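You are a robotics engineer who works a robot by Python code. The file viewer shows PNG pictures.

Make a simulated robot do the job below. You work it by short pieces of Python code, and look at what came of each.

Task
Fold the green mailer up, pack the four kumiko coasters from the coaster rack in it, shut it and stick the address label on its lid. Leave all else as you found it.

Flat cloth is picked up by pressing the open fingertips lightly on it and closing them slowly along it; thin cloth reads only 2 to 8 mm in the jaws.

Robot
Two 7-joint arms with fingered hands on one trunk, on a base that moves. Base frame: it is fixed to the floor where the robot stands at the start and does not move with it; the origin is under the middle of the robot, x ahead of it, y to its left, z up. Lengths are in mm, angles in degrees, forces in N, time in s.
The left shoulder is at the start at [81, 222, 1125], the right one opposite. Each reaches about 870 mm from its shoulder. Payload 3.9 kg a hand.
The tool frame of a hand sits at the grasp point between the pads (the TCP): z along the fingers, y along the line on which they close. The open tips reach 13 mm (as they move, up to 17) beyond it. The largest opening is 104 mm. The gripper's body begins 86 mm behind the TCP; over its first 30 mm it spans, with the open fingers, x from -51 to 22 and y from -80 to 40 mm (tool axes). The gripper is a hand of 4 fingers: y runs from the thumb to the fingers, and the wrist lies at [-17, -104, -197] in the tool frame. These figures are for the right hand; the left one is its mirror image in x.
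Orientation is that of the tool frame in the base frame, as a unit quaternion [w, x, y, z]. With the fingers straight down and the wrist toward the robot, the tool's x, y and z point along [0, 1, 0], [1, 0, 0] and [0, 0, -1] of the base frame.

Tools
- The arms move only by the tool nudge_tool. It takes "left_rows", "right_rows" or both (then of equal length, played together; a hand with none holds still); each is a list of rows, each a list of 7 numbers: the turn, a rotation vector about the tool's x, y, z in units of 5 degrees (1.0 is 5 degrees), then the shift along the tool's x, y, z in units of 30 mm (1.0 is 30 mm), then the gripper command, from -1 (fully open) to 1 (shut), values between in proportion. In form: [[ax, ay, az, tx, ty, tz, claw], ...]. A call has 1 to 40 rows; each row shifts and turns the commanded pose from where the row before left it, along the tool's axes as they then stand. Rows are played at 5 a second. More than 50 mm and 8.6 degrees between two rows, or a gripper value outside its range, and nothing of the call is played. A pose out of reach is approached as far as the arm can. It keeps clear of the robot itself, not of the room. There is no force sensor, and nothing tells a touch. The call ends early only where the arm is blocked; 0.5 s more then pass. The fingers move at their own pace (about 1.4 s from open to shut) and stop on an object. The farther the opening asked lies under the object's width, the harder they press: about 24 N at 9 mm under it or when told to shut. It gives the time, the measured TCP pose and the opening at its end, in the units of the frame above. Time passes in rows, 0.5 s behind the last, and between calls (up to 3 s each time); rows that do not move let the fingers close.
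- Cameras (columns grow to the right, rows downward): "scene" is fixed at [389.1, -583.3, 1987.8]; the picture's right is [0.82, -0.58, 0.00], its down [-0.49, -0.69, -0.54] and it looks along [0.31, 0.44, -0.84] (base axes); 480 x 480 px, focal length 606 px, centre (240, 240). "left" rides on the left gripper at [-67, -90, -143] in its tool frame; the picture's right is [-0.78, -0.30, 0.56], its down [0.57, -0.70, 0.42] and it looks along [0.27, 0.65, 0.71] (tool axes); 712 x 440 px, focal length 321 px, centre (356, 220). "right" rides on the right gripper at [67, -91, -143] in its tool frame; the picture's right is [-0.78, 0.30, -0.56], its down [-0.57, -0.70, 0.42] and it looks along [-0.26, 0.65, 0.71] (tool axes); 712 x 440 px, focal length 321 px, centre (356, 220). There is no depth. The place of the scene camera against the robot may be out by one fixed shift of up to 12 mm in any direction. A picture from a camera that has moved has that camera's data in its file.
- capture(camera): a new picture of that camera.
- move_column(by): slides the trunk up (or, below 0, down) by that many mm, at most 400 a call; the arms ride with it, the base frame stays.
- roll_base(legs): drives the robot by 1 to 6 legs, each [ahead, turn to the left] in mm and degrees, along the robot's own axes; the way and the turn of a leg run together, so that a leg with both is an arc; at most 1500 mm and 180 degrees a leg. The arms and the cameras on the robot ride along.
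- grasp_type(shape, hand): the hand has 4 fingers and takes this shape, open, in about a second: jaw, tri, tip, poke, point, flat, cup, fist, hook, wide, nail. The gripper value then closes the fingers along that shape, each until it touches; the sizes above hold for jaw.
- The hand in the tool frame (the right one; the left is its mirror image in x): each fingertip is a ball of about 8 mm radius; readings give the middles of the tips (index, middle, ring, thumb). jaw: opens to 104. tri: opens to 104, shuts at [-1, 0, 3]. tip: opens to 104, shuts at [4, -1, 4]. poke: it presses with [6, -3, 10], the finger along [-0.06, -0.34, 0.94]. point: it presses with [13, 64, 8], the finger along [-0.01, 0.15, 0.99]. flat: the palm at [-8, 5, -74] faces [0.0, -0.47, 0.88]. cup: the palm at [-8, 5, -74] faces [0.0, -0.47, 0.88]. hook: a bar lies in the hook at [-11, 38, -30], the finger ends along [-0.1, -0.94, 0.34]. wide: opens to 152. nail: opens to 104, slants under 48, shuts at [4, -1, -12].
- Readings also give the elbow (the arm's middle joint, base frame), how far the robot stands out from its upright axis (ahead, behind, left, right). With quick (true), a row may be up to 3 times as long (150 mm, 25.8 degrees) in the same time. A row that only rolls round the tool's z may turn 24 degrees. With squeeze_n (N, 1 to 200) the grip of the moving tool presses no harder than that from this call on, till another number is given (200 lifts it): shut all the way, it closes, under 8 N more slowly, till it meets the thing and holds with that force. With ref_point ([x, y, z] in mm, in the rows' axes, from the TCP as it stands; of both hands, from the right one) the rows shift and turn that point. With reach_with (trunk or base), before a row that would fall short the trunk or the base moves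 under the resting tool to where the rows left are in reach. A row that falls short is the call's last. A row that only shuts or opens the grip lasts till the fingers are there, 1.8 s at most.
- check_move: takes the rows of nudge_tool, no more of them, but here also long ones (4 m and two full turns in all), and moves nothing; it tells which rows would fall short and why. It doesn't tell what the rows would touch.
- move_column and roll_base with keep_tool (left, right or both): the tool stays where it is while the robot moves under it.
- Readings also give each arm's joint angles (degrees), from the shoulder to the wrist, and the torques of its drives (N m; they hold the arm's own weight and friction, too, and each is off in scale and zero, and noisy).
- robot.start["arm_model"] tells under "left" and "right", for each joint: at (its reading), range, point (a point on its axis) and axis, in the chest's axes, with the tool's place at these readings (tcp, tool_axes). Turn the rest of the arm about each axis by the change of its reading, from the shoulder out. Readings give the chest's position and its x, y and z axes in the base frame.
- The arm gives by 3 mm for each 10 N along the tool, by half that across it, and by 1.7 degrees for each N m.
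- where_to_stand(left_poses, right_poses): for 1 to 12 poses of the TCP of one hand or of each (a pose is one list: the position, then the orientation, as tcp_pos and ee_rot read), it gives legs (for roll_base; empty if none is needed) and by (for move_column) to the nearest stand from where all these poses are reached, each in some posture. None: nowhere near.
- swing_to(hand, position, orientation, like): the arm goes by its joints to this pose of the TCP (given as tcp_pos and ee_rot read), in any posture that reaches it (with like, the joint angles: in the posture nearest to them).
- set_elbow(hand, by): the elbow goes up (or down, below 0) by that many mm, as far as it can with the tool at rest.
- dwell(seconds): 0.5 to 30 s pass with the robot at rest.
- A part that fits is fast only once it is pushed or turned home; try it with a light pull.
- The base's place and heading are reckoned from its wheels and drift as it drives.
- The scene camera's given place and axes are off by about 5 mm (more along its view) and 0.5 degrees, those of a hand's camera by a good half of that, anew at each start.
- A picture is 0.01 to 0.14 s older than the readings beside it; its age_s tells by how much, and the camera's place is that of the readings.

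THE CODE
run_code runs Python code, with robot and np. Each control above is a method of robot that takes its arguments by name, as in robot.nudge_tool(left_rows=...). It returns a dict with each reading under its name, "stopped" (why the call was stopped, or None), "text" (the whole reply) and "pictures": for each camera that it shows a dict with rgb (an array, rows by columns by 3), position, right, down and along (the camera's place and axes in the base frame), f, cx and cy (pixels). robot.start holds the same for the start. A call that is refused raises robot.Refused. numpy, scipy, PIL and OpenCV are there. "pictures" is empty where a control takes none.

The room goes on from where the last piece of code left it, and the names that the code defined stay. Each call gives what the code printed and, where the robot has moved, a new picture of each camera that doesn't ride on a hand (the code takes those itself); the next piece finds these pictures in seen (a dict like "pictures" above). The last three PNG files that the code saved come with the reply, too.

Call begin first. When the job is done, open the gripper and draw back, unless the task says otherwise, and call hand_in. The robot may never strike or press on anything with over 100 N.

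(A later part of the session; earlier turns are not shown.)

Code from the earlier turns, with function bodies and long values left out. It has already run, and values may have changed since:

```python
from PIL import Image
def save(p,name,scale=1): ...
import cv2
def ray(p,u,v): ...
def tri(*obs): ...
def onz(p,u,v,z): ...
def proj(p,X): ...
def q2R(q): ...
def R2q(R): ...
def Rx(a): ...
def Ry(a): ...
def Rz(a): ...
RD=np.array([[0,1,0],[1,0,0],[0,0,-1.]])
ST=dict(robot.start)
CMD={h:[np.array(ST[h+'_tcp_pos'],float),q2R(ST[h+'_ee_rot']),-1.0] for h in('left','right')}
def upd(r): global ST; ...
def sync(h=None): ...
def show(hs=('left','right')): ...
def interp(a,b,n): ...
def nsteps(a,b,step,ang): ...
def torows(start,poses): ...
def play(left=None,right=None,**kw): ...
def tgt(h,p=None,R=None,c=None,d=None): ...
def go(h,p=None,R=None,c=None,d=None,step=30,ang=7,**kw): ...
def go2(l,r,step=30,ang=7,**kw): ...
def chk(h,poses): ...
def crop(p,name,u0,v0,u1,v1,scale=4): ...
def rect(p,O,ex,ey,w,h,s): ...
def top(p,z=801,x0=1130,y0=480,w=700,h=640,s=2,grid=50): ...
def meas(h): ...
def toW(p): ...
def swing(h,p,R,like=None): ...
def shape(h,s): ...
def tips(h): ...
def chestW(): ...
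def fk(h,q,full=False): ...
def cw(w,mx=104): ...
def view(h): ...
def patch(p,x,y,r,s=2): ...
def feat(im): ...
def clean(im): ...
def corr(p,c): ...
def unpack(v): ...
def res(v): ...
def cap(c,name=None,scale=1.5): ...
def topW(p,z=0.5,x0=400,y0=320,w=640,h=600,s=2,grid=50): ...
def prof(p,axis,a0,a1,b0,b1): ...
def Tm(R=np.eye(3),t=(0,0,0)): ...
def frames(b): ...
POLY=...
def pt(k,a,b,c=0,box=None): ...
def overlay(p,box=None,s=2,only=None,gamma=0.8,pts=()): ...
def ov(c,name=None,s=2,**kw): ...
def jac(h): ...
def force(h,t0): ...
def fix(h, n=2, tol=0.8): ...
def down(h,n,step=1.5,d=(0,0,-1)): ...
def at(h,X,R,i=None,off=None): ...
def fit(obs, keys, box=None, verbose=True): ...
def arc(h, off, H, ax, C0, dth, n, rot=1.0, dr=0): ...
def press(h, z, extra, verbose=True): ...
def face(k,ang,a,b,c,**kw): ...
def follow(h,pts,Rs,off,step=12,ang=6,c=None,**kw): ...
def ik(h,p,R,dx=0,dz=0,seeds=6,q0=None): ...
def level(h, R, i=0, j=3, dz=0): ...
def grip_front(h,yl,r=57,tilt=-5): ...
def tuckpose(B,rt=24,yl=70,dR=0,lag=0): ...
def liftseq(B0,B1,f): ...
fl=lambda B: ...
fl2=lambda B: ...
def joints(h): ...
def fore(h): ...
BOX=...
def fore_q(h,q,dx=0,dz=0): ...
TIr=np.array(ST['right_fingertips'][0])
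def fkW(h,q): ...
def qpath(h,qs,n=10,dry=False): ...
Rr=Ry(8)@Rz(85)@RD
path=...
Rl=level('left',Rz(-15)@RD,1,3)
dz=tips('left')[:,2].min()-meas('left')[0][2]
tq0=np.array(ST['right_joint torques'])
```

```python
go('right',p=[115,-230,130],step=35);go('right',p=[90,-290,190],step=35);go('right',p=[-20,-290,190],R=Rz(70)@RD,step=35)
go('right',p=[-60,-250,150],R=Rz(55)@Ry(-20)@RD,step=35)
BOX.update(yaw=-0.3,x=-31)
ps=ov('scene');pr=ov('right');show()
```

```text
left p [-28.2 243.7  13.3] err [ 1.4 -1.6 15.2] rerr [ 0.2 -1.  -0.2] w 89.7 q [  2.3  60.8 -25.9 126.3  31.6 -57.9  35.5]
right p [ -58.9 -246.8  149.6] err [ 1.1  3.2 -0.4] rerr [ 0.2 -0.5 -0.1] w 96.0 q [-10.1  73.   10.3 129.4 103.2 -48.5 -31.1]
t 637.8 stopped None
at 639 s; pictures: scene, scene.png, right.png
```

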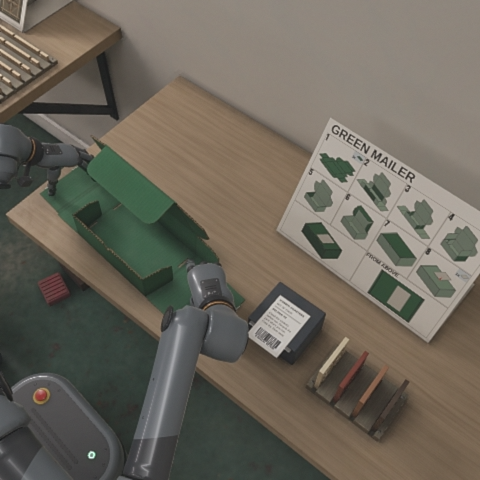

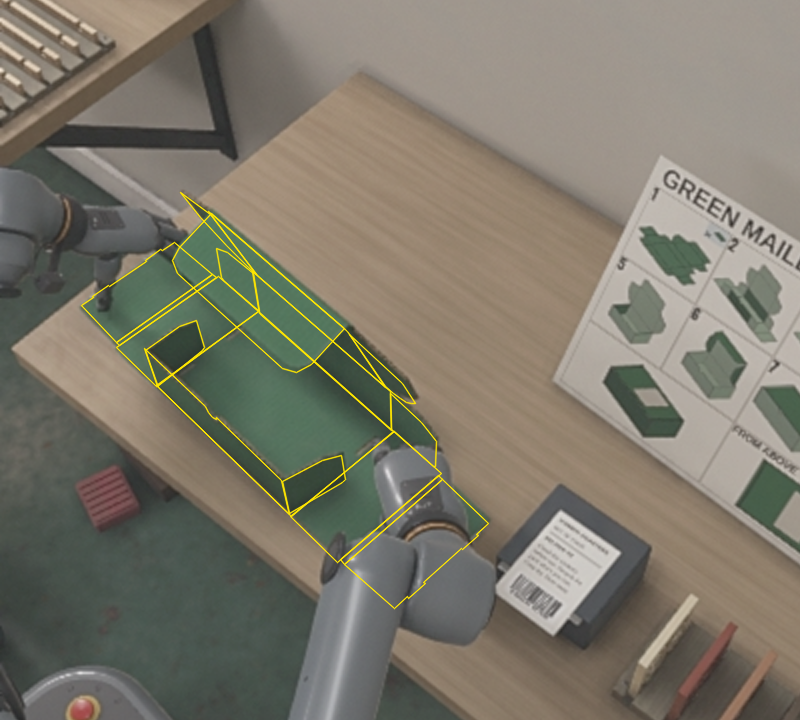

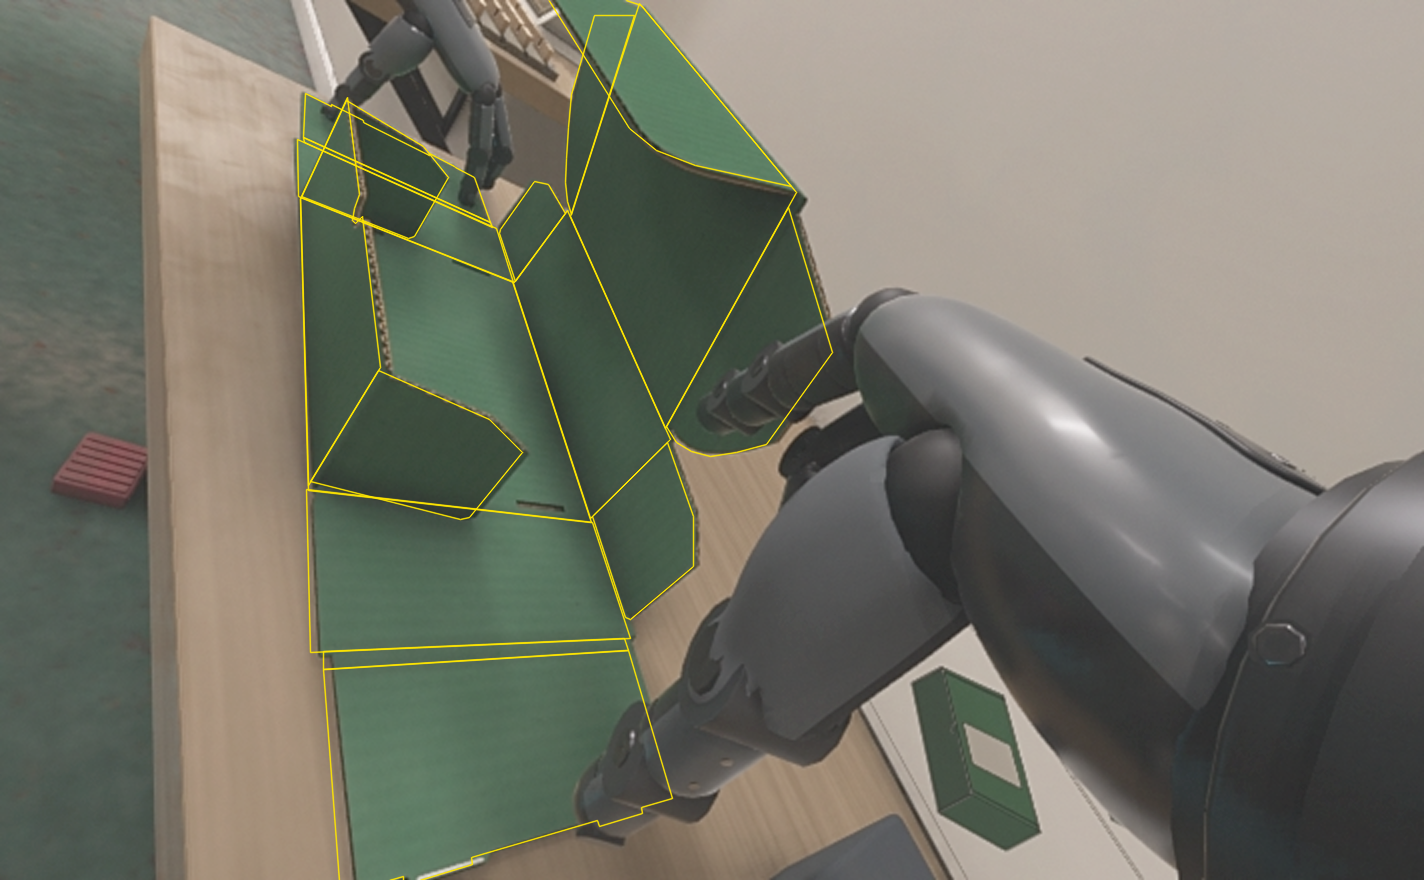

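```python
def O(p,u,v,*a): return (p,u/2,v/2)+a
BOX=fit([O(pr,319,651,'Sr',77.2,-77.5),O(pr,312,491,'Sr',0,-77.5),O(pr,634,636,'Sr',77.2,77.5),O(pr,305,95,'Il',74.8,71),O(pr,801,193,'T',0,-104.8),O(pr,697,564,'EBr',72,58.5),O(pr,535,182,'EBl',72,-58.5),O(pr,384,371,'F',76.5,118),O(pr,526,452,'EFr',72,-58.5)],['x','y','yaw','B','L','F','EFr'])
pr=ov('right');print(BOX)
```

```text
{'x': -29.5, 'y': 6.3, 'yaw': 0.0, 'B': 85.9, 'L': 18.5, 'F': 90.5, 'EFr': 79.9} res [-0.1  0.6  0.1 -0.1 -0.1  0.4  0.1 -0.9  0.3 -0.9  0.6  0.7  0.2 -0.3  0.3 -1.2  0.2 -0. ]
{'x': -29.5, 'y': 6.3, 'z': -0.5, 'yaw': 0.0, 'F': 90.5, 'B': 85.9, 'L': 18.5, 'T': 93.5, 'EFl': 86.9, 'EFr': 79.9, 'EBl': 0, 'EBr': 0, 'Sl': 0, 'Sr': 0, 'Pl': 0, 'Pr': 0, 'Il': 0, 'Ir': 0, 'Wl': 0, 'Wr': 0, 'roll': 0}
at 641 s; pictures: right.png
```

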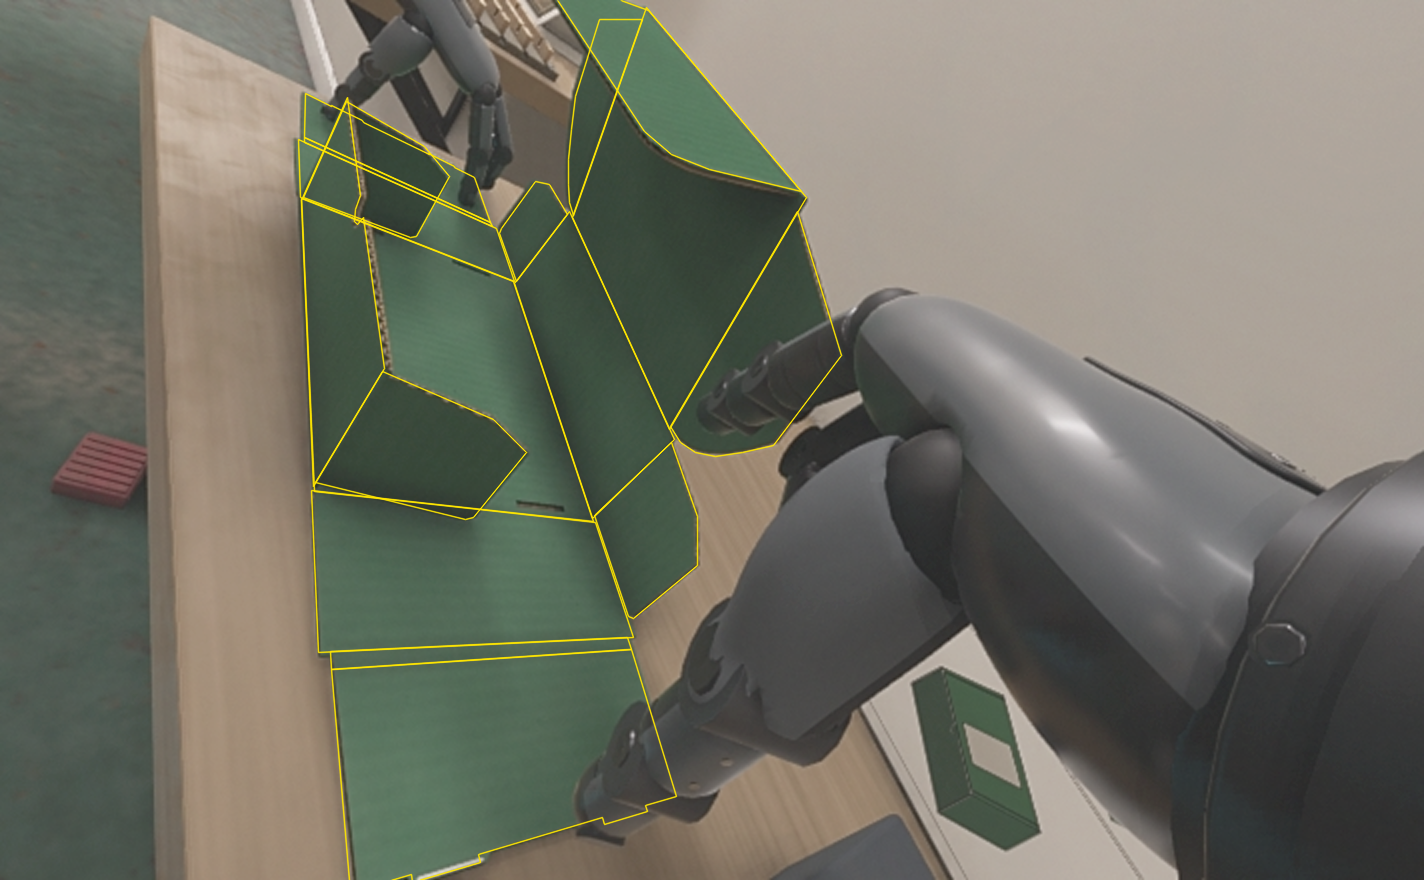

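```python
SH={}
for s in ('poke','point'):
    shape('right',s);SH[s]=np.array(ST['right_fingertips']);print(s,SH[s],ST['right_gripper_width'])
    cap('right','r_'+s+'.png',1.5)
p=cap('left');save(p,'l.png',1.5)
```

```text
poke [[  5.9  -5.2   0.8]
 [-10.8  -3.5 -43.4]
 [-30.   -6.7 -50.6]
 [ 17.5   1.9 -33. ]] 0.0
point [[ 13.3  59.9   1.8]
 [-10.9  -7.4 -53.1]
 [-29.7 -10.4 -57.9]
 [ 20.7  33.  -28.6]] 0.0
at 646 s; pictures: scene, r_poke.png, r_point.png, l.png
```

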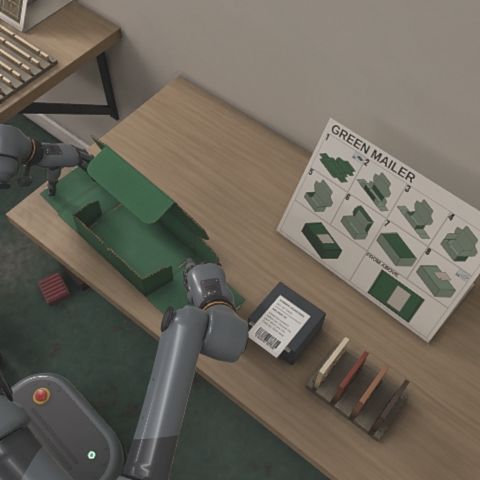

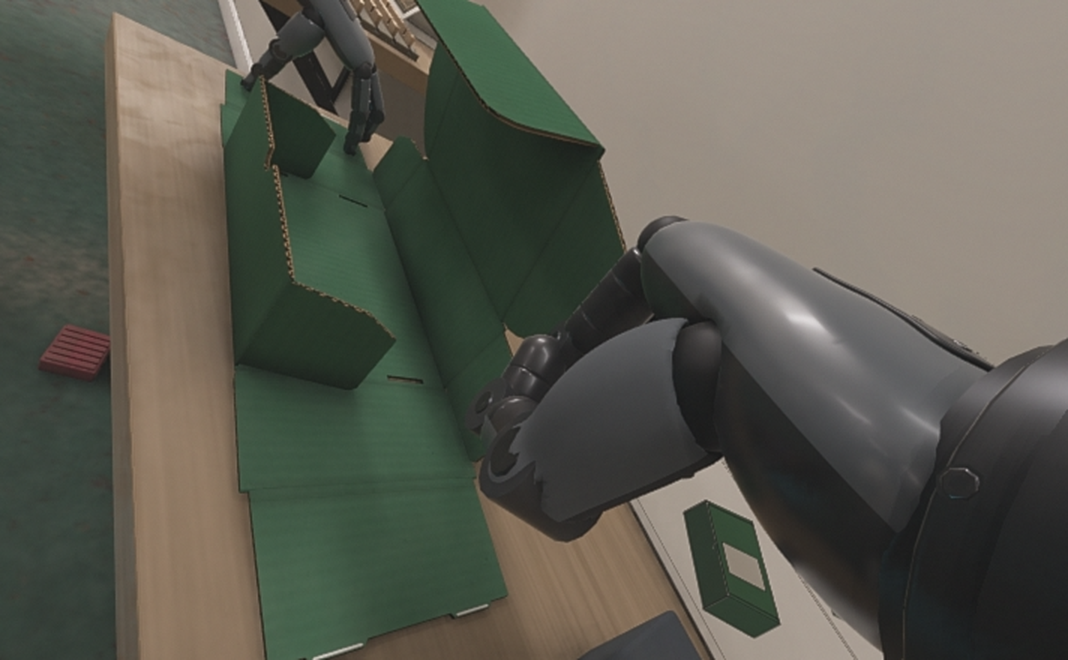

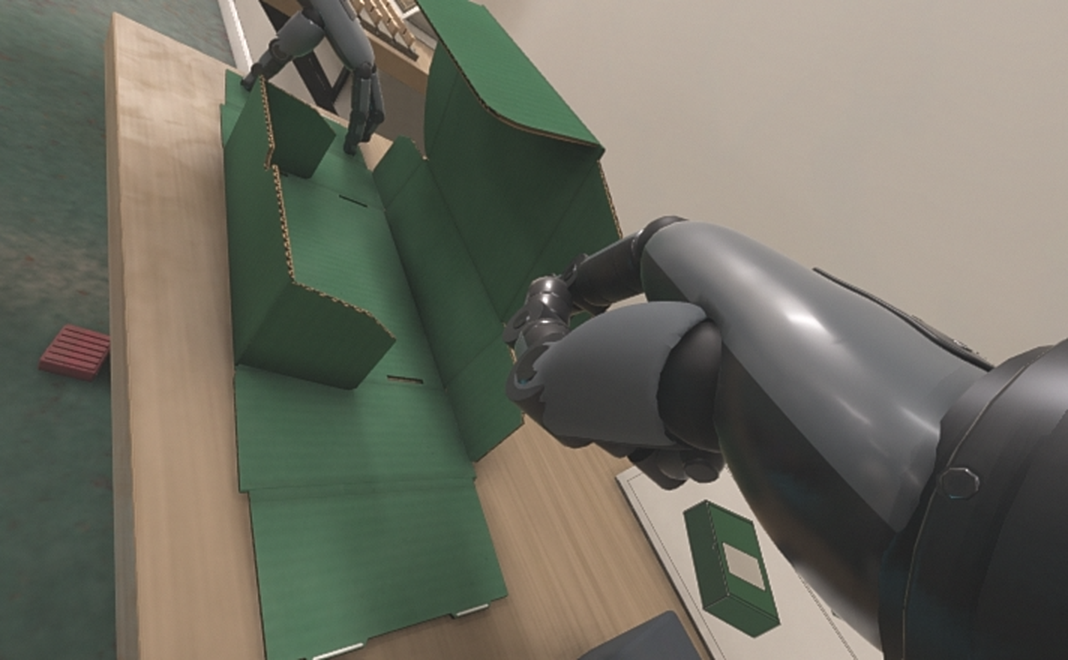

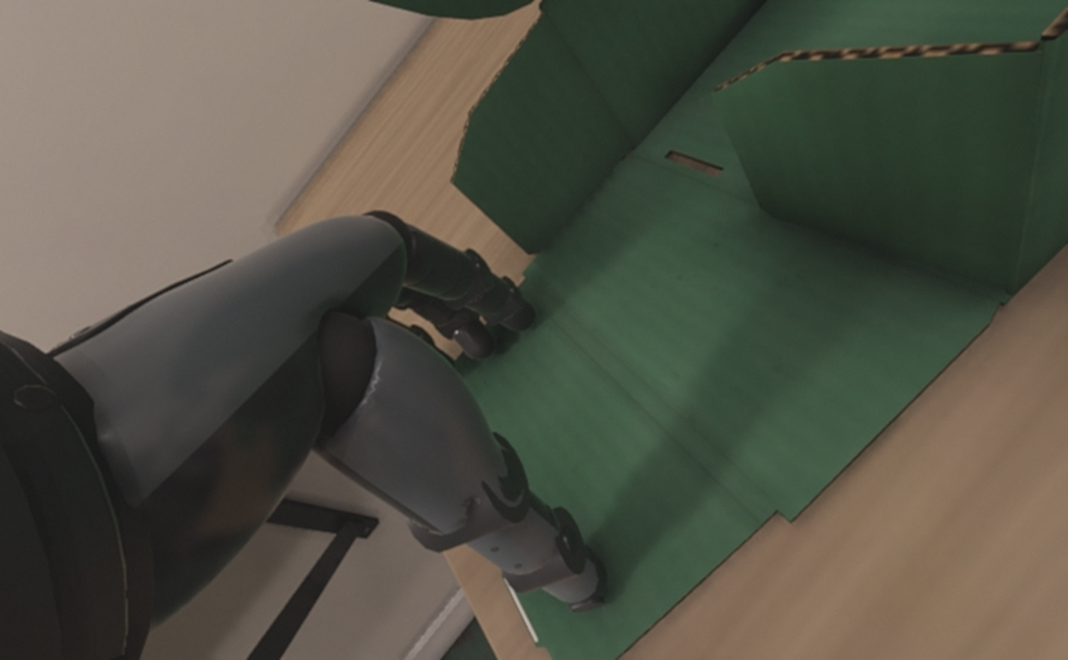

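```python
def handmodel(h,T):
    # spheres (x,y,z,r,part) in the tool frame; T fingertips of that hand
    m=np.array([-1,1,1.]) if h=='left' else np.ones(3);T=np.array(T,float)*m;S=[]
    def seg(a,b,ra,rb,k,n=5):
        for t in np.linspace(0,1,n): S.append([*(a+(b-a)*t),ra+(rb-ra)*t,k])
    def two(a,b,l1,l2,dirv):
        d=np.linalg.norm(b-a);u=(b-a)/d;d=min(d,l1+l2-0.01);x=(d*d+l1*l1-l2*l2)/(2*d);y=np.sqrt(max(l1*l1-x*x,0));n=np.array(dirv,float);n-=u*(n@u);n/=np.linalg.norm(n);return a+u*x+n*y
    M=[np.array(x,float) for x in ([11,26,-88],[-11,28,-88],[-33,25,-88])]
    for i in range(3):
        P=two(M[i],T[i],47,52 if np.linalg.norm(T[i]-M[i])>75 else 42,[0,1,0.6]);seg(M[i],P,13,10.5,i);seg(P,T[i],10.5,8.3,i,6)
    C=np.array([0,-52,-112.]);P=two(C,T[3],58,58,[0,-1,0.1]);seg(C,P,22,14,3);seg(P,T[3],13,8.3,3,6)
    Wp=np.array([-17,-104,-197.])
    for i in range(3): seg(M[i]+[0,-6,-8],np.array([M[i][0]*0.7-5,-62,-155.]),14,26,4,7)
    seg(np.array([-15,-72,-165.]),Wp,34,42,5,3);S.append([67,-91,-143,22,6]);S.append([45,-95,-160,22,6])
    S=np.array(S);S[:,:3]*=m;return S
def polydist(Q,P):
    # Q: n x 3 local points, P polygon in z=0
    P=np.array(P,float);A=P;B=np.roll(P,-1,0);q=Q[:,None,:2];e=B-A
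    t=np.clip(((q-A)*e).sum(-1)/(e*e).sum(-1),0,1);d=np.linalg.norm(q-(A+t[...,None]*e),axis=-1).min(1)
    c=((A[:,1]>q[...,1])!=(B[:,1]>q[...,1]))&(q[...,0]<A[:,0]+(q[...,1]-A[:,1])*e[:,0]/np.where(e[:,1]==0,1e-9,e[:,1]))
    d=np.where(c.sum(1)%2==1,0,d);return np.hypot(d,Q[:,2])-1.4
PART=['idx','mid','ring','thumb','palm','wrist','cam']
OBST={'printer':([-15,-445,-2],[115,-325,95])}
def clear(h,p,R,T,box=None,lim=15,skip=()):
    S=handmodel(h,T);X=S[:,:3]@R.T+p;f=frames(box or BOX);out={}
    for k,P in POLY.items():
        if k in skip: continue
        Q=(X-f[k][:3,3])@f[k][:3,:3];d=polydist(Q,P)-S[:,3];i=d.argmin()
        if d[i]<lim: out[k]=(int(round(d[i])),PART[int(S[i,4])])
    d=X[:,2]+2-S[:,3];i=d.argmin()
    if d[i]<min(lim,8): out['table']=(int(round(d[i])),PART[int(S[i,4])])
    for k,(lo,hi) in OBST.items():
        d=np.linalg.norm(np.maximum(0,np.maximum(np.array(lo)-X,X-np.array(hi))),axis=1)-S[:,3];i=d.argmin()
        if d[i]<lim+10: out[k]=(int(round(d[i])),PART[int(S[i,4])])
    return out
def drawhand(p,h,name,s=2):
    im=overlay(p,s=s,only=[]);S=handmodel(h,ST[h+'_fingertips']);P,R=meas(h)
    for x in S:
        X=P+R@x[:3];w=(X-p['position'])@p['along']
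        if w>25: cv2.circle(im,tuple(int(v) for v in proj(p,X)*s),int(x[3]*p['f']/w*s),(255,255,0),1,cv2.LINE_AA)
    Image.fromarray(im).save(name);return im
go('right',p=[-100,-200,170],R=Rz(65)@Ry(-35)@RD,step=35)
p=cap('right');im=drawhand(p,'left','a.png',3)
p2=cap('scene');im=drawhand(p2,'left','b.png',4);Image.fromarray(im[350:950,0:600]).resize((1000,1000)).save('b.png')
```

```text
at 647 s; pictures: scene, b.png
```

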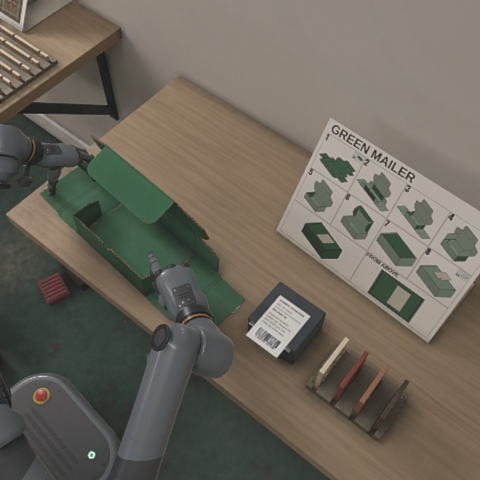

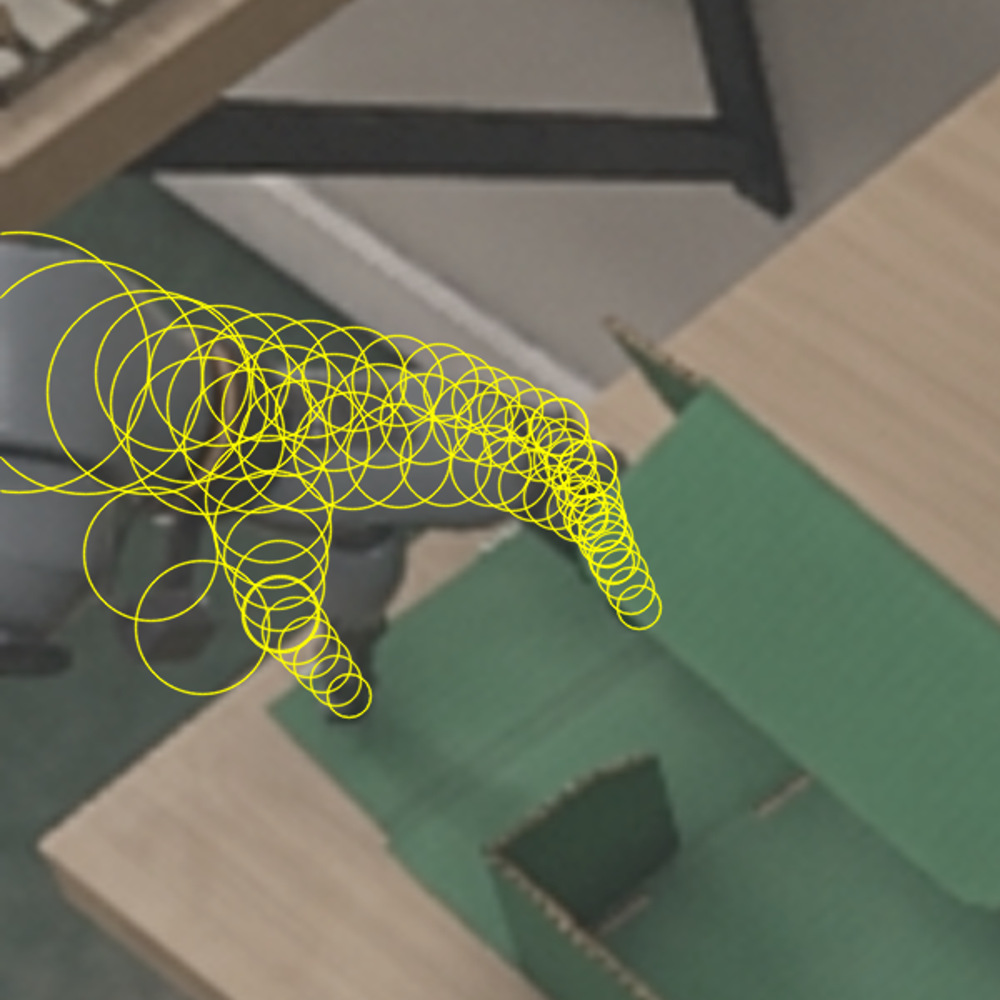

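View a.png

```text
The path a.png is not an absolute path, it should start with `/`. Maybe you meant /a.png?
```

```python
import os;print(os.getcwd())
im=drawhand(p,'left','a0.png',3);im0=overlay(p,s=3,only=[])
Image.fromarray(np.hstack([im0[0:700,400:1100],im[0:700,400:1100]])).save('a.png')
```

```text
/workdir/runs/start0
at 647 s; pictures: a.png
```

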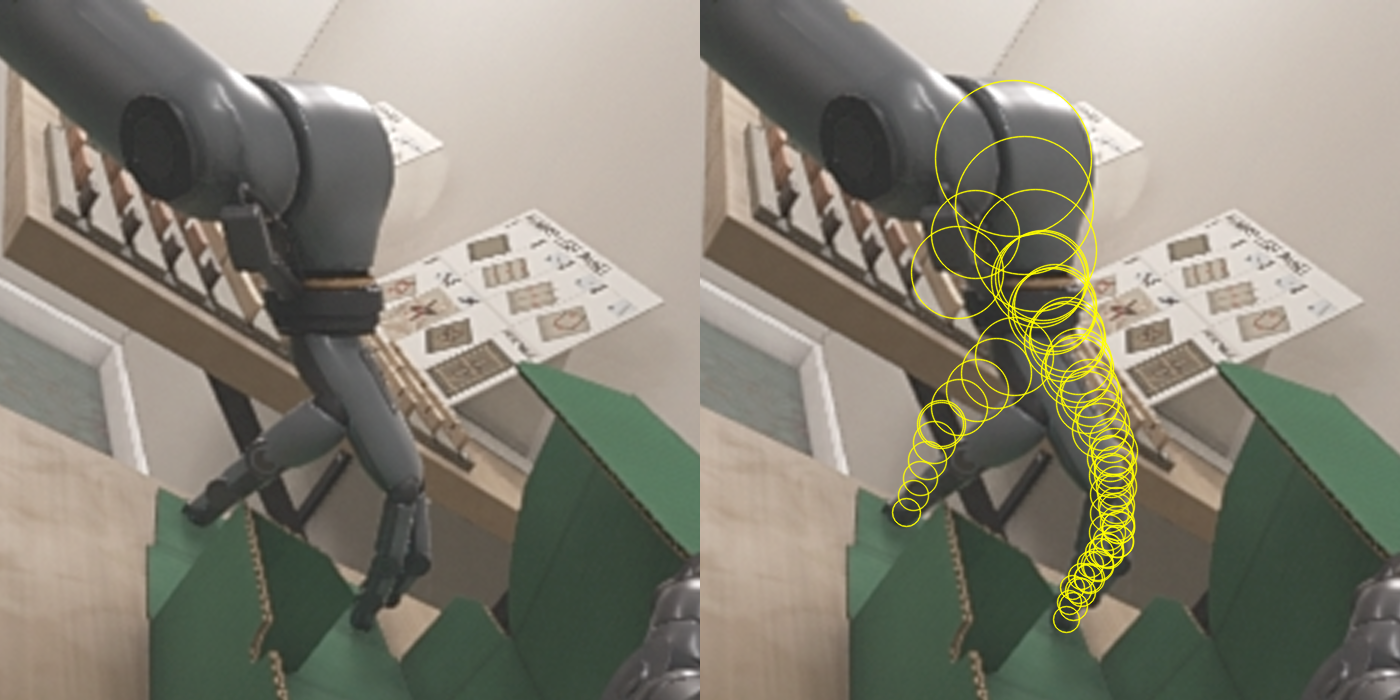

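```python
P,R=meas('left')
def ontool(u,v,x):
    o,d=ray(p,(u+400)/3,v/3);o=R.T@(o-P);d=R.T@d;return o+d*(x-o[0])/d[0]
for n,u,v,x in [('iMCP',402,490,-15),('iPIP',385,555,-13),('itip',365,618,-11),('tCMC',325,420,-8),('tMCP',262,458,-8),('tIP',225,495,-4),('ttip',200,512,0),('palmbase',328,345,5),('flange',325,310,10),('flangeL',265,305,10),('flangeR',384,312,10),('wrist',340,150,17),('wristtop',335,85,17),('wristR',392,140,17),('cam',248,240,-67),('palmback',405,430,0),('palmfront',345,430,-10)]:
    print(n,ontool(u,v,x))
J,A=joints('left');print((J-P)@R)
```

```text
iMCP [-15.   25.6 -78.2]
iPIP [-13.   39.1 -37.7]
itip [-11.   51.2   5. ]
tCMC [ -8.  -29.7 -86.6]
tMCP [ -8.  -46.5 -47.6]
tIP [ -4.  -52.4 -15.6]
ttip [  0.  -58.7   2.8]
palmbase [   5.   -49.4 -120.9]
flange [  10.   -60.2 -135.4]
flangeL [  10.   -86.7 -118.4]
flangeR [  10.   -34.3 -153.9]
wrist [  17.   -95.4 -209.4]
wristtop [  17.  -112.7 -234. ]
wristR [  17.   -77.  -230.5]
cam [ -67.  -101.2 -153.1]
palmback [   0.     9.6 -106.1]
palmfront [-10.  -18.1 -88.5]
[[-198.7 -394.1 -349.6]
 [-131.2 -410.8 -349.6]
 [ -57.6 -428.6 -307.3]
 [ 114.5 -442.5 -197.6]
 [  81.2 -336.2 -178.1]
 [  16.6 -106.  -197.2]
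 [  16.7  -72.9 -153.3]]
at 647 s; pictures: none, as the robot has not moved
```

```python
def handmodel(h,T):
    m=np.array([-1,1,1.]) if h=='left' else np.ones(3);T=np.array(T,float)*m;S=[]
    def seg(a,b,ra,rb,k,n=5):
        for t in np.linspace(0,1,n): S.append([*(a+(b-a)*t),ra+(rb-ra)*t,k])
    def two(a,b,l1,l2,dirv):
        d=np.linalg.norm(b-a);u=(b-a)/d;d=min(d,l1+l2-0.01);x=(d*d+l1*l1-l2*l2)/(2*d);y=np.sqrt(max(l1*l1-x*x,0));n=np.array(dirv,float);n-=u*(n@u);n/=np.linalg.norm(n);return a+u*x+n*y
    M=[np.array(x,float) for x in ([12,24,-78],[-11,26,-78],[-34,22,-81])]
    for i in range(3):
        P=two(M[i],T[i],43,46 if np.linalg.norm(T[i]-M[i])>70 else 38,[0,1,0.6]);seg(M[i],P,12,10.5,i);seg(P,T[i],10.5,8.3,i,6)
    C=np.array([6,-27,-86.]);P=two(C,T[3],44,53,[0,-1,0.1]);seg(C,P,18,14,3);seg(P,T[3],12,8.3,3,6)
    for i in range(3): seg(M[i]+[0,-8,-8],np.array([M[i][0]*0.7-8,-46,-120.]),15,20,4,7)
    seg(np.array([-17,-64,-140.]),np.array([-17,-104,-197.]),31,43,5,4);S.append([67,-98,-150,20,6]);S.append([40,-85,-145,16,6])
    S=np.array(S);S[:,:3]*=m;return S
im=drawhand(p,'left','a0.png',3);Image.fromarray(im[0:700,400:1100]).save('a.png')
SH['tip']=np.array([[11.8,57.4,4],[-11,-4,-43],[-30,-7,-50],[0,-60,1.]])
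shape('right','tip');SH['tip']=np.array(ST['right_fingertips']);print(SH['tip'])
def earposes(side,T,ts,yaw,tilt,roll=0,a=55,b=24):
    g=1 if side=='r' else -1;out=[]
    for t,y in zip(ts,yaw):
        R=Rx(g*roll)@Rz(g*y)@Ry(tilt)@RD;out.append([face('EB'+side,t,a,g*b,-9.7)-R@T[0],R,t])
    return out
ts=[-8,0,20,40,60,80,95,111]
for name,yaw,tilt,roll in [('tip',np.linspace(70,40,8),0,0),('tip',np.linspace(45,35,8),0,8),('tip',np.linspace(60,40,8),-5,0)]:
    print(name,yaw[0],tilt,roll)
    for P,R,t in earposes('r',SH[name],ts,yaw,tilt,roll):
        print('  ',t,P,clear('right',P,R,SH[name],dict(BOX,EBr=max(t,0),B=89)),ik('right',P,R,seeds=1)[::2])
```

```text
[[ 12.   58.    3.1]
 [-11.8  -3.3 -46.2]
 [-29.9  -8.5 -54.6]
 [  2.4 -55.3   3.5]]
tip 70.0 0 0
   -8 [  57.5 -223.2   25.3] {'EBr': (3, 'idx'), 'Ir': (13, 'thumb')} (0.0, 50.1)
   0 [  45.6 -224.3   25.8] {'EBr': (-5, 'idx'), 'Ir': (13, 'thumb')} (0.0, 46.8)
   20 [  21.9 -223.2   27.2] {'EBr': (-2, 'idx'), 'Sr': (15, 'idx'), 'Ir': (15, 'thumb')} (0.0, 38.8)
   40 [  -0.4 -215.1   28.5] {'EBr': (0, 'idx')} (0.0, 31.7)
   60 [ -19.3 -200.9   29.6] {'EBr': (1, 'idx')} (0.0, 25.6)
   80 [ -32.9 -182.    30.3] {'EBr': (0, 'idx')} (0.0, 21.5)
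   95 [ -39.8 -165.5   30.5] {'EFr': (11, 'idx'), 'EBr': (0, 'idx')} (0.0, 18.6)
   111 [ -42.6 -147.3   30.5] {'EBr': (0, 'idx')} (0.0, 17.7)
tip 45.0 0 8
   -8 [  33.5 -214.1   18.4] {'EBr': (-1, 'idx'), 'Ir': (1, 'thumb'), 'table': (3, 'thumb')} (0.0, 37.4)
   0 [  24.7 -215.1   19. ] {'EBr': (-8, 'idx'), 'Ir': (1, 'thumb'), 'table': (4, 'thumb')} (0.0, 34.9)
   20 [   4.2 -214.3   20.5] {'EBr': (-4, 'idx'), 'Sr': (15, 'idx'), 'Ir': (3, 'thumb'), 'table': (6, 'thumb')} (0.0, 29.9)
   40 [ -15.2 -206.8   22. ] {'EBr': (1, 'idx'), 'Ir': (5, 'thumb'), 'table': (7, 'thumb')} (0.0, 25.3)
   60 [ -31.1 -193.4   23.2] {'EBr': (1, 'idx'), 'Ir': (6, 'thumb')} (0.0, 21.4)
   80 [ -42.  -175.7   24. ] {'EBr': (0, 'idx'), 'Sr': (13, 'thumb'), 'Pr': (9, 'thumb'), 'Ir': (7, 'thumb')} (0.0, 19.0)
   95 [ -46.2 -160.5   24.3] {'EFr': (10, 'idx'), 'EBr': (0, 'idx'), 'Sr': (7, 'thumb'), 'Pr': (7, 'thumb'), 'Ir': (9, 'thumb')} (0.0, 17.6)
   111 [ -46.5 -144.    24.4] {'EFr': (14, 'idx'), 'EBr': (0, 'idx'), 'Sr': (8, 'thumb')} (0.0, 16.9)
tip 60.0 -5 0
   -8 [  47.4 -220.9   20.2] {'EBr': (-1, 'idx'), 'Ir': (3, 'thumb'), 'table': (6, 'thumb')} (0.0, 44.3)
   0 [  37.1 -221.8   20.8] {'EBr': (-8, 'idx'), 'Ir': (3, 'thumb'), 'table': (6, 'thumb')} (0.0, 40.4)
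   20 [  15.  -220.6   22.2] {'EBr': (-4, 'idx'), 'Sr': (15, 'idx'), 'Ir': (5, 'thumb'), 'table': (8, 'thumb')} (0.0, 33.9)
   40 [  -5.8 -212.7   23.5] {'EBr': (-1, 'idx'), 'Ir': (6, 'thumb')} (0.0, 27.9)
   60 [ -23.3 -198.9   24.5] {'EBr': (1, 'idx'), 'Ir': (7, 'thumb')} (0.0, 22.8)
   80 [ -35.5 -180.5   25.2] {'EBr': (0, 'idx'), 'Ir': (8, 'thumb')} (0.0, 19.3)
   95 [ -41.1 -164.6   25.4] {'EFr': (8, 'idx'), 'EBr': (0, 'idx'), 'Sr': (10, 'thumb'), 'Pr': (8, 'thumb'), 'Ir': (8, 'thumb')} (0.0, 17.5)
   111 [ -42.6 -147.4   25.4] {'EFr': (14, 'idx'), 'EBr': (0, 'idx'), 'Sr': (8, 'thumb'), 'Pr': (11, 'thumb')} (0.0, 16.4)
at 648 s; pictures: scene, a.png
```

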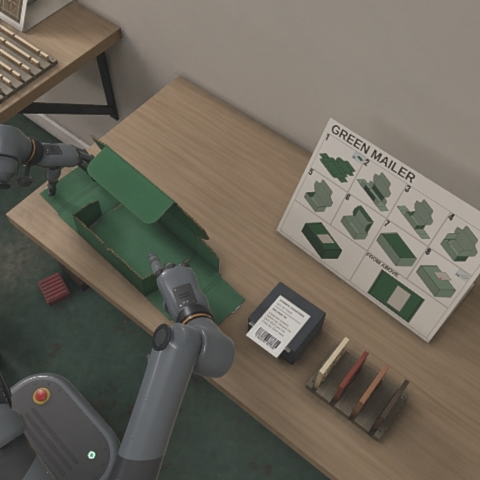

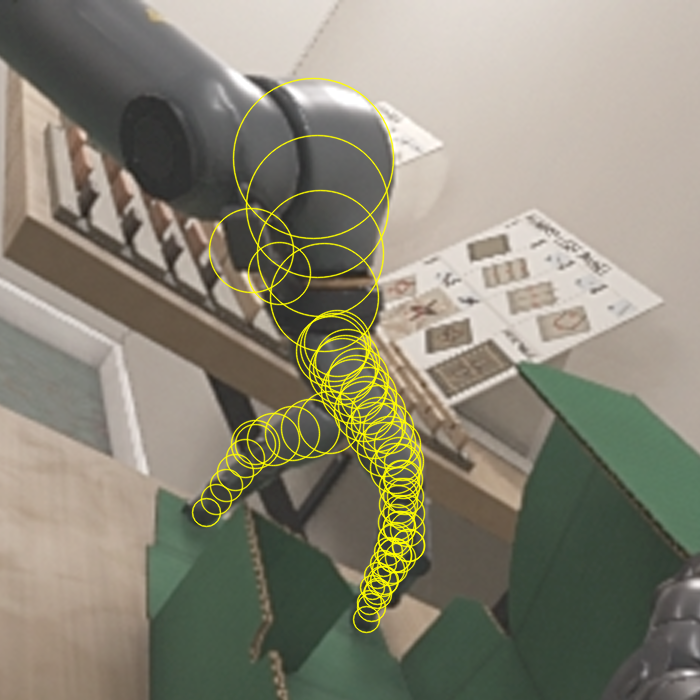

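```python
TT_r=SH['tip']
def runposes(h,ps,step=10,ang=6,**kw):
    seq=[];cur=CMD[h]
    for q in ps:
        b=[np.array(q[0],float),q[1],cur[2]];seq+=interp(cur,b,nsteps(cur,b,step,ang));cur=b
    return play(**{h:seq},**kw)
ts=[-16,0,10,20,30,40,50,60,70,80,90,100,111];yw=np.interp(ts,[-16,20,111],[85,75,45])
EP=earposes('r',TT_r,ts,yw,0,0)
P0,R0,_=EP[0]
pre=[[np.array([-40,-275,170.]),Rz(75)@Ry(-10)@RD],[P0+[5,-35,120],R0],[P0+[5,-35,10],R0],[P0,R0]]
for P,R in pre: print(P,clear('right',P,R,TT_r),ik('right',P,R,seeds=1)[::2])
runposes('right',pre[:3],step=30);runposes('right',pre[3:],step=15);fix('right');show(['right'])
pr=ov('right','r0.png')
runposes('right',EP[1:7],step=8)
pr=ov('right','r1.png',box=dict(BOX,EBr=50));ps=ov('scene',box=dict(BOX,EBr=50))
```

```text
[ -40. -275.  170.] {} (0.0, 31.8)
[  85.1 -255.5  144.8] {} (0.0, 24.6)
[  85.1 -255.5   34.8] {'printer': (5, 'thumb')} (0.0, 34.4)
[  80.1 -220.5   24.8] {'EBr': (9, 'idx')} (0.0, 39.4)
STOPPED stopped in row 14 (right hand): the arm was blocked; the commanded pose is now the measured one
time_s: 653.3
left_tcp_pos: [598.5, 392.3, 814.3]
left_ee_rot: [0.002, 0.733, 0.68, 0.006]
left_gripper_width: 86.4
left_shape: jaw
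left_fingertips: [[-11.2, 49.8, 4.5], [11.0, 51.2, 4.6], [34.0, 51.4, 1.7], [0.3, -50.1, 3.0]]
left_joint angles: [3.4, 60.8, -25.9, 126.3, 32.9, -59.3, 35.7]
left_joint torques: [5.7, 5.44, 5.89, 2.84, -0.44, 0.03, -0.07]
left_elbow: [163.3, 543.7, 997.0]
right_tcp_pos: [805.5, -67.2, 859.9]
right_ee_rot: [0.013, -0.044, 0.998, -0.034]
right_gripper_width: 93.2
rig
right p [  79.9 -219.2   24.6] err [-0.3  1.3 -0.2] rerr [ 0.9 -0.   0. ] w 101.6 q [ 43.6  46.4 -32.8  76.7  93.2 -78.8 -62.9]
t 656.2 stopped None
at 659 s; pictures: scene, r0.png, r1.png, scene.png
```

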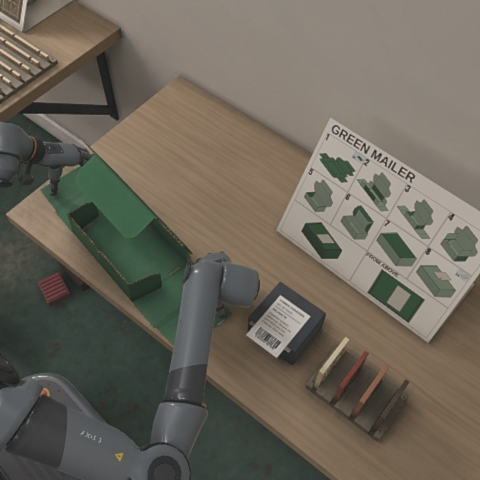

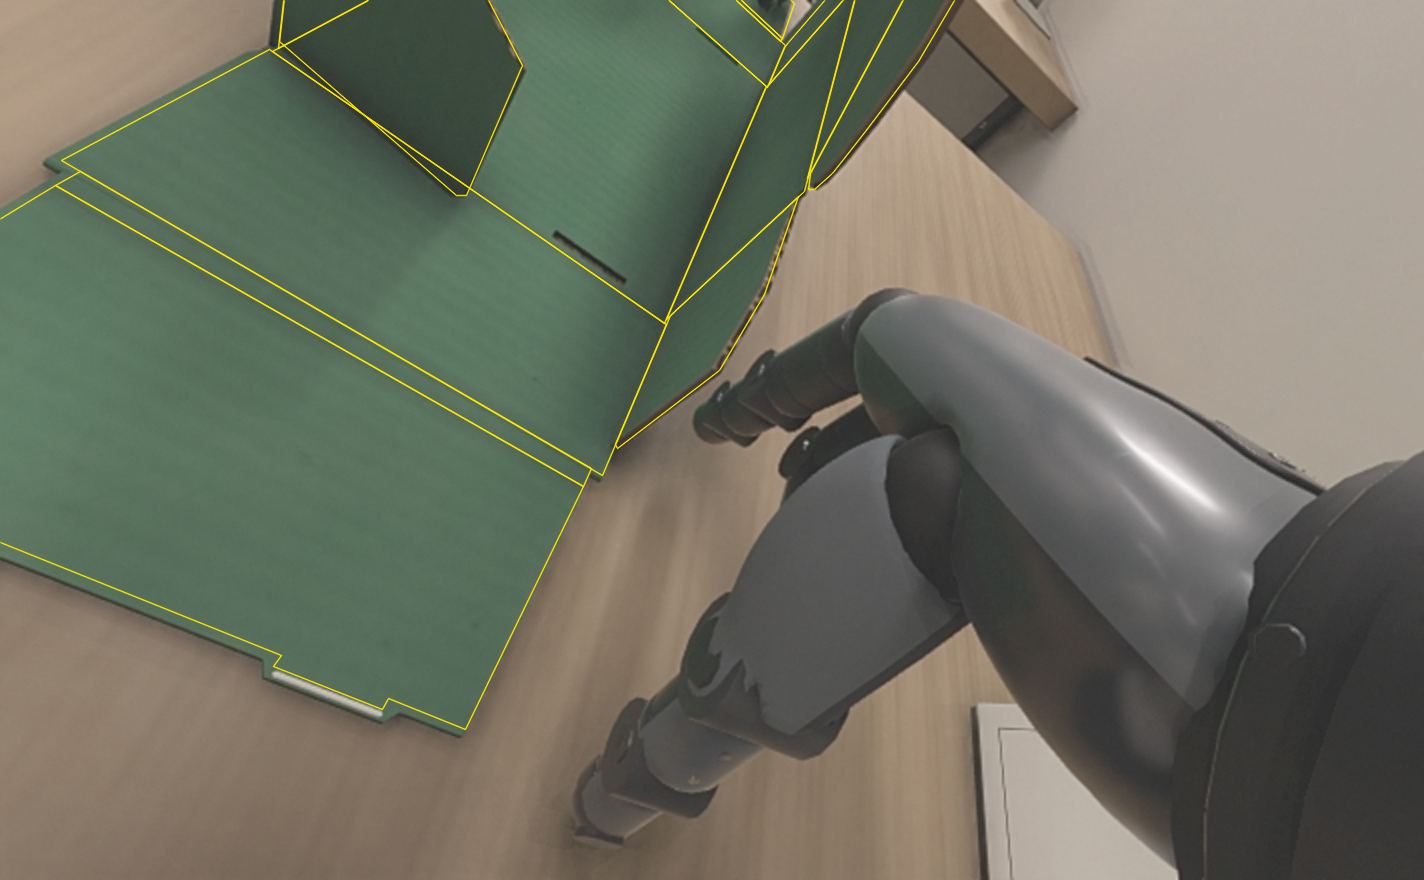

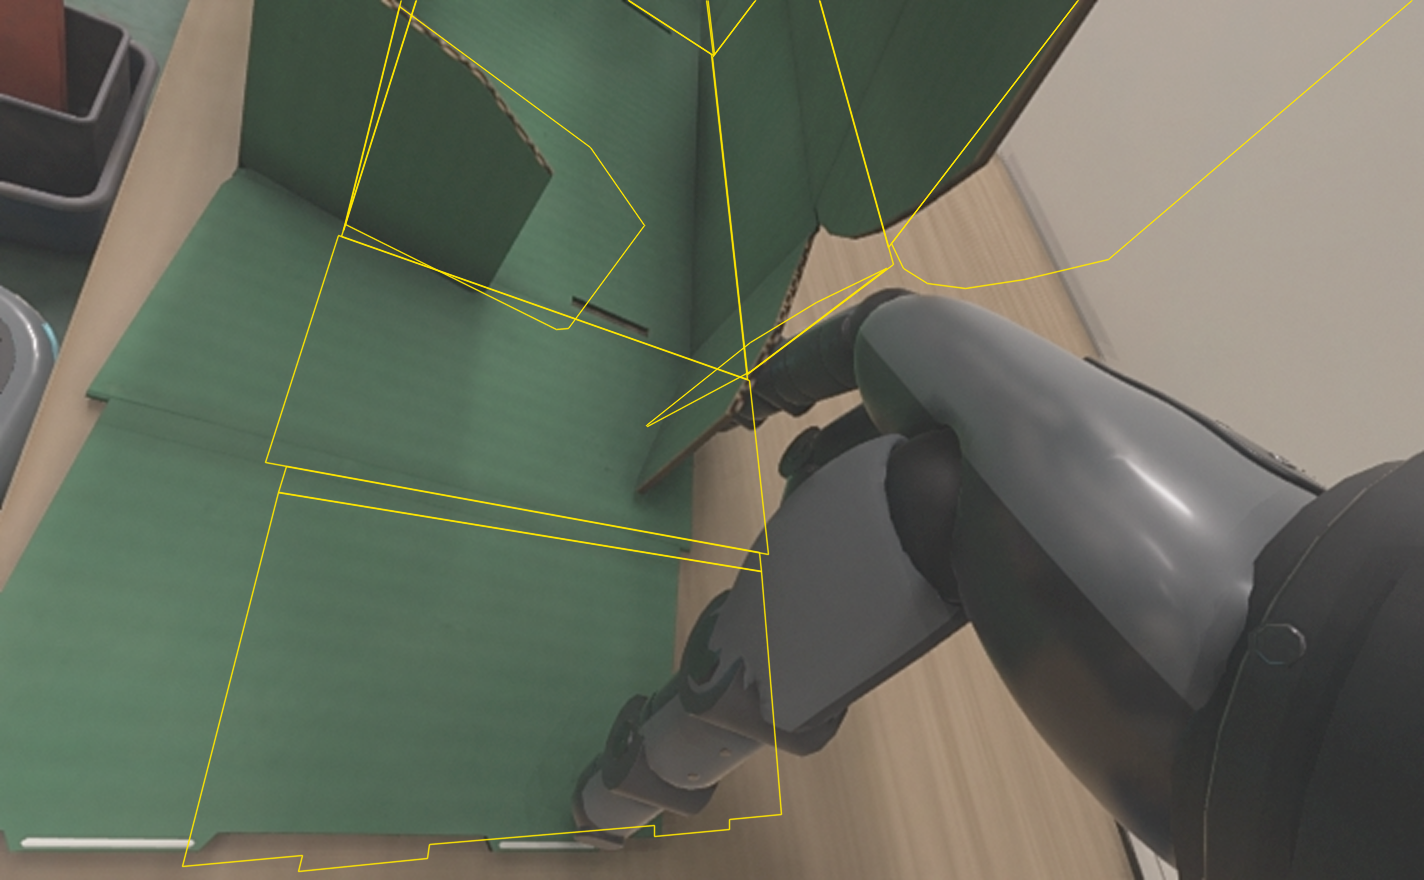

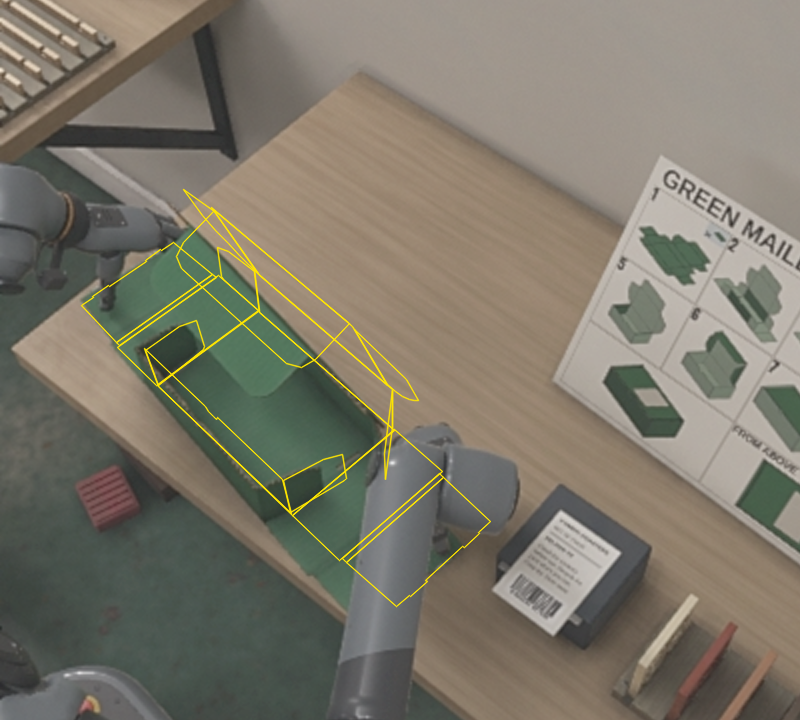

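```python
class Stop(Exception): pass
def play(left=None,right=None,**kw):
    seq={k:v for k,v in (('left',left),('right',right)) if v is not None}
    n=max(len(v) for v in seq.values())
    for k in seq: seq[k]=list(seq[k])+[seq[k][-1]]*(n-len(seq[k]))
    for i in range(0,n,40):
        args={k+'_rows':torows(CMD[k],v[i:i+40]) for k,v in seq.items()}
        r=upd(robot.nudge_tool(**args,**kw))
        for k,v in seq.items(): CMD[k]=list(v[i:i+40][-1])
        if r['stopped']:
            print('STOPPED',r['stopped']);sync();show();raise Stop(r['stopped'])
    return r
sync('left');show()
runposes('right',EP[5:0:-1],step=10);go('right',d=[0,0,0])
go('right',d=[5,-15,110],step=25);go('right',p=[-20,-290,190],R=Rz(70)@RD,step=35)
go('right',p=[-75,-250,150],R=Rz(55)@Ry(-20)@RD,step=35)
BOX.update(yaw=-5.5,x=-52)
ps=ov('scene');pr=ov('right');show()
```

```text
left p [-26.1 242.9  13.9] err [0. 0. 0.] rerr [0. 0. 0.] w 90.6 q [  3.1  60.6 -26.1 126.1  32.4 -58.6  35.4]
right p [  -0.5 -211.3   28. ] err [-0.   0.6 -1.1] rerr [ 1.1 -0.2  0.3] w 98.7 q [ 23.1  60.3 -28.3 109.8  83.5 -62.2 -31.6]
t 659.3 stopped None
left p [-26.9 242.9  14. ] err [-0.8 -0.1  0.1] rerr [-0.1 -0.3  0.2] w 89.1 q [  3.   60.7 -25.9 126.3  32.4 -58.7  35.6]
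right p [ -76.7 -250.   150.2] err [-1.7 -0.   0.2] rerr [ 0.7 -0.2 -0.1] w 103.7 q [-15.9  71.9  16.  131.7 104.9 -49.4 -32.1]
t 665.9 stopped None
at 666 s; pictures: scene, scene.png, right.png
```

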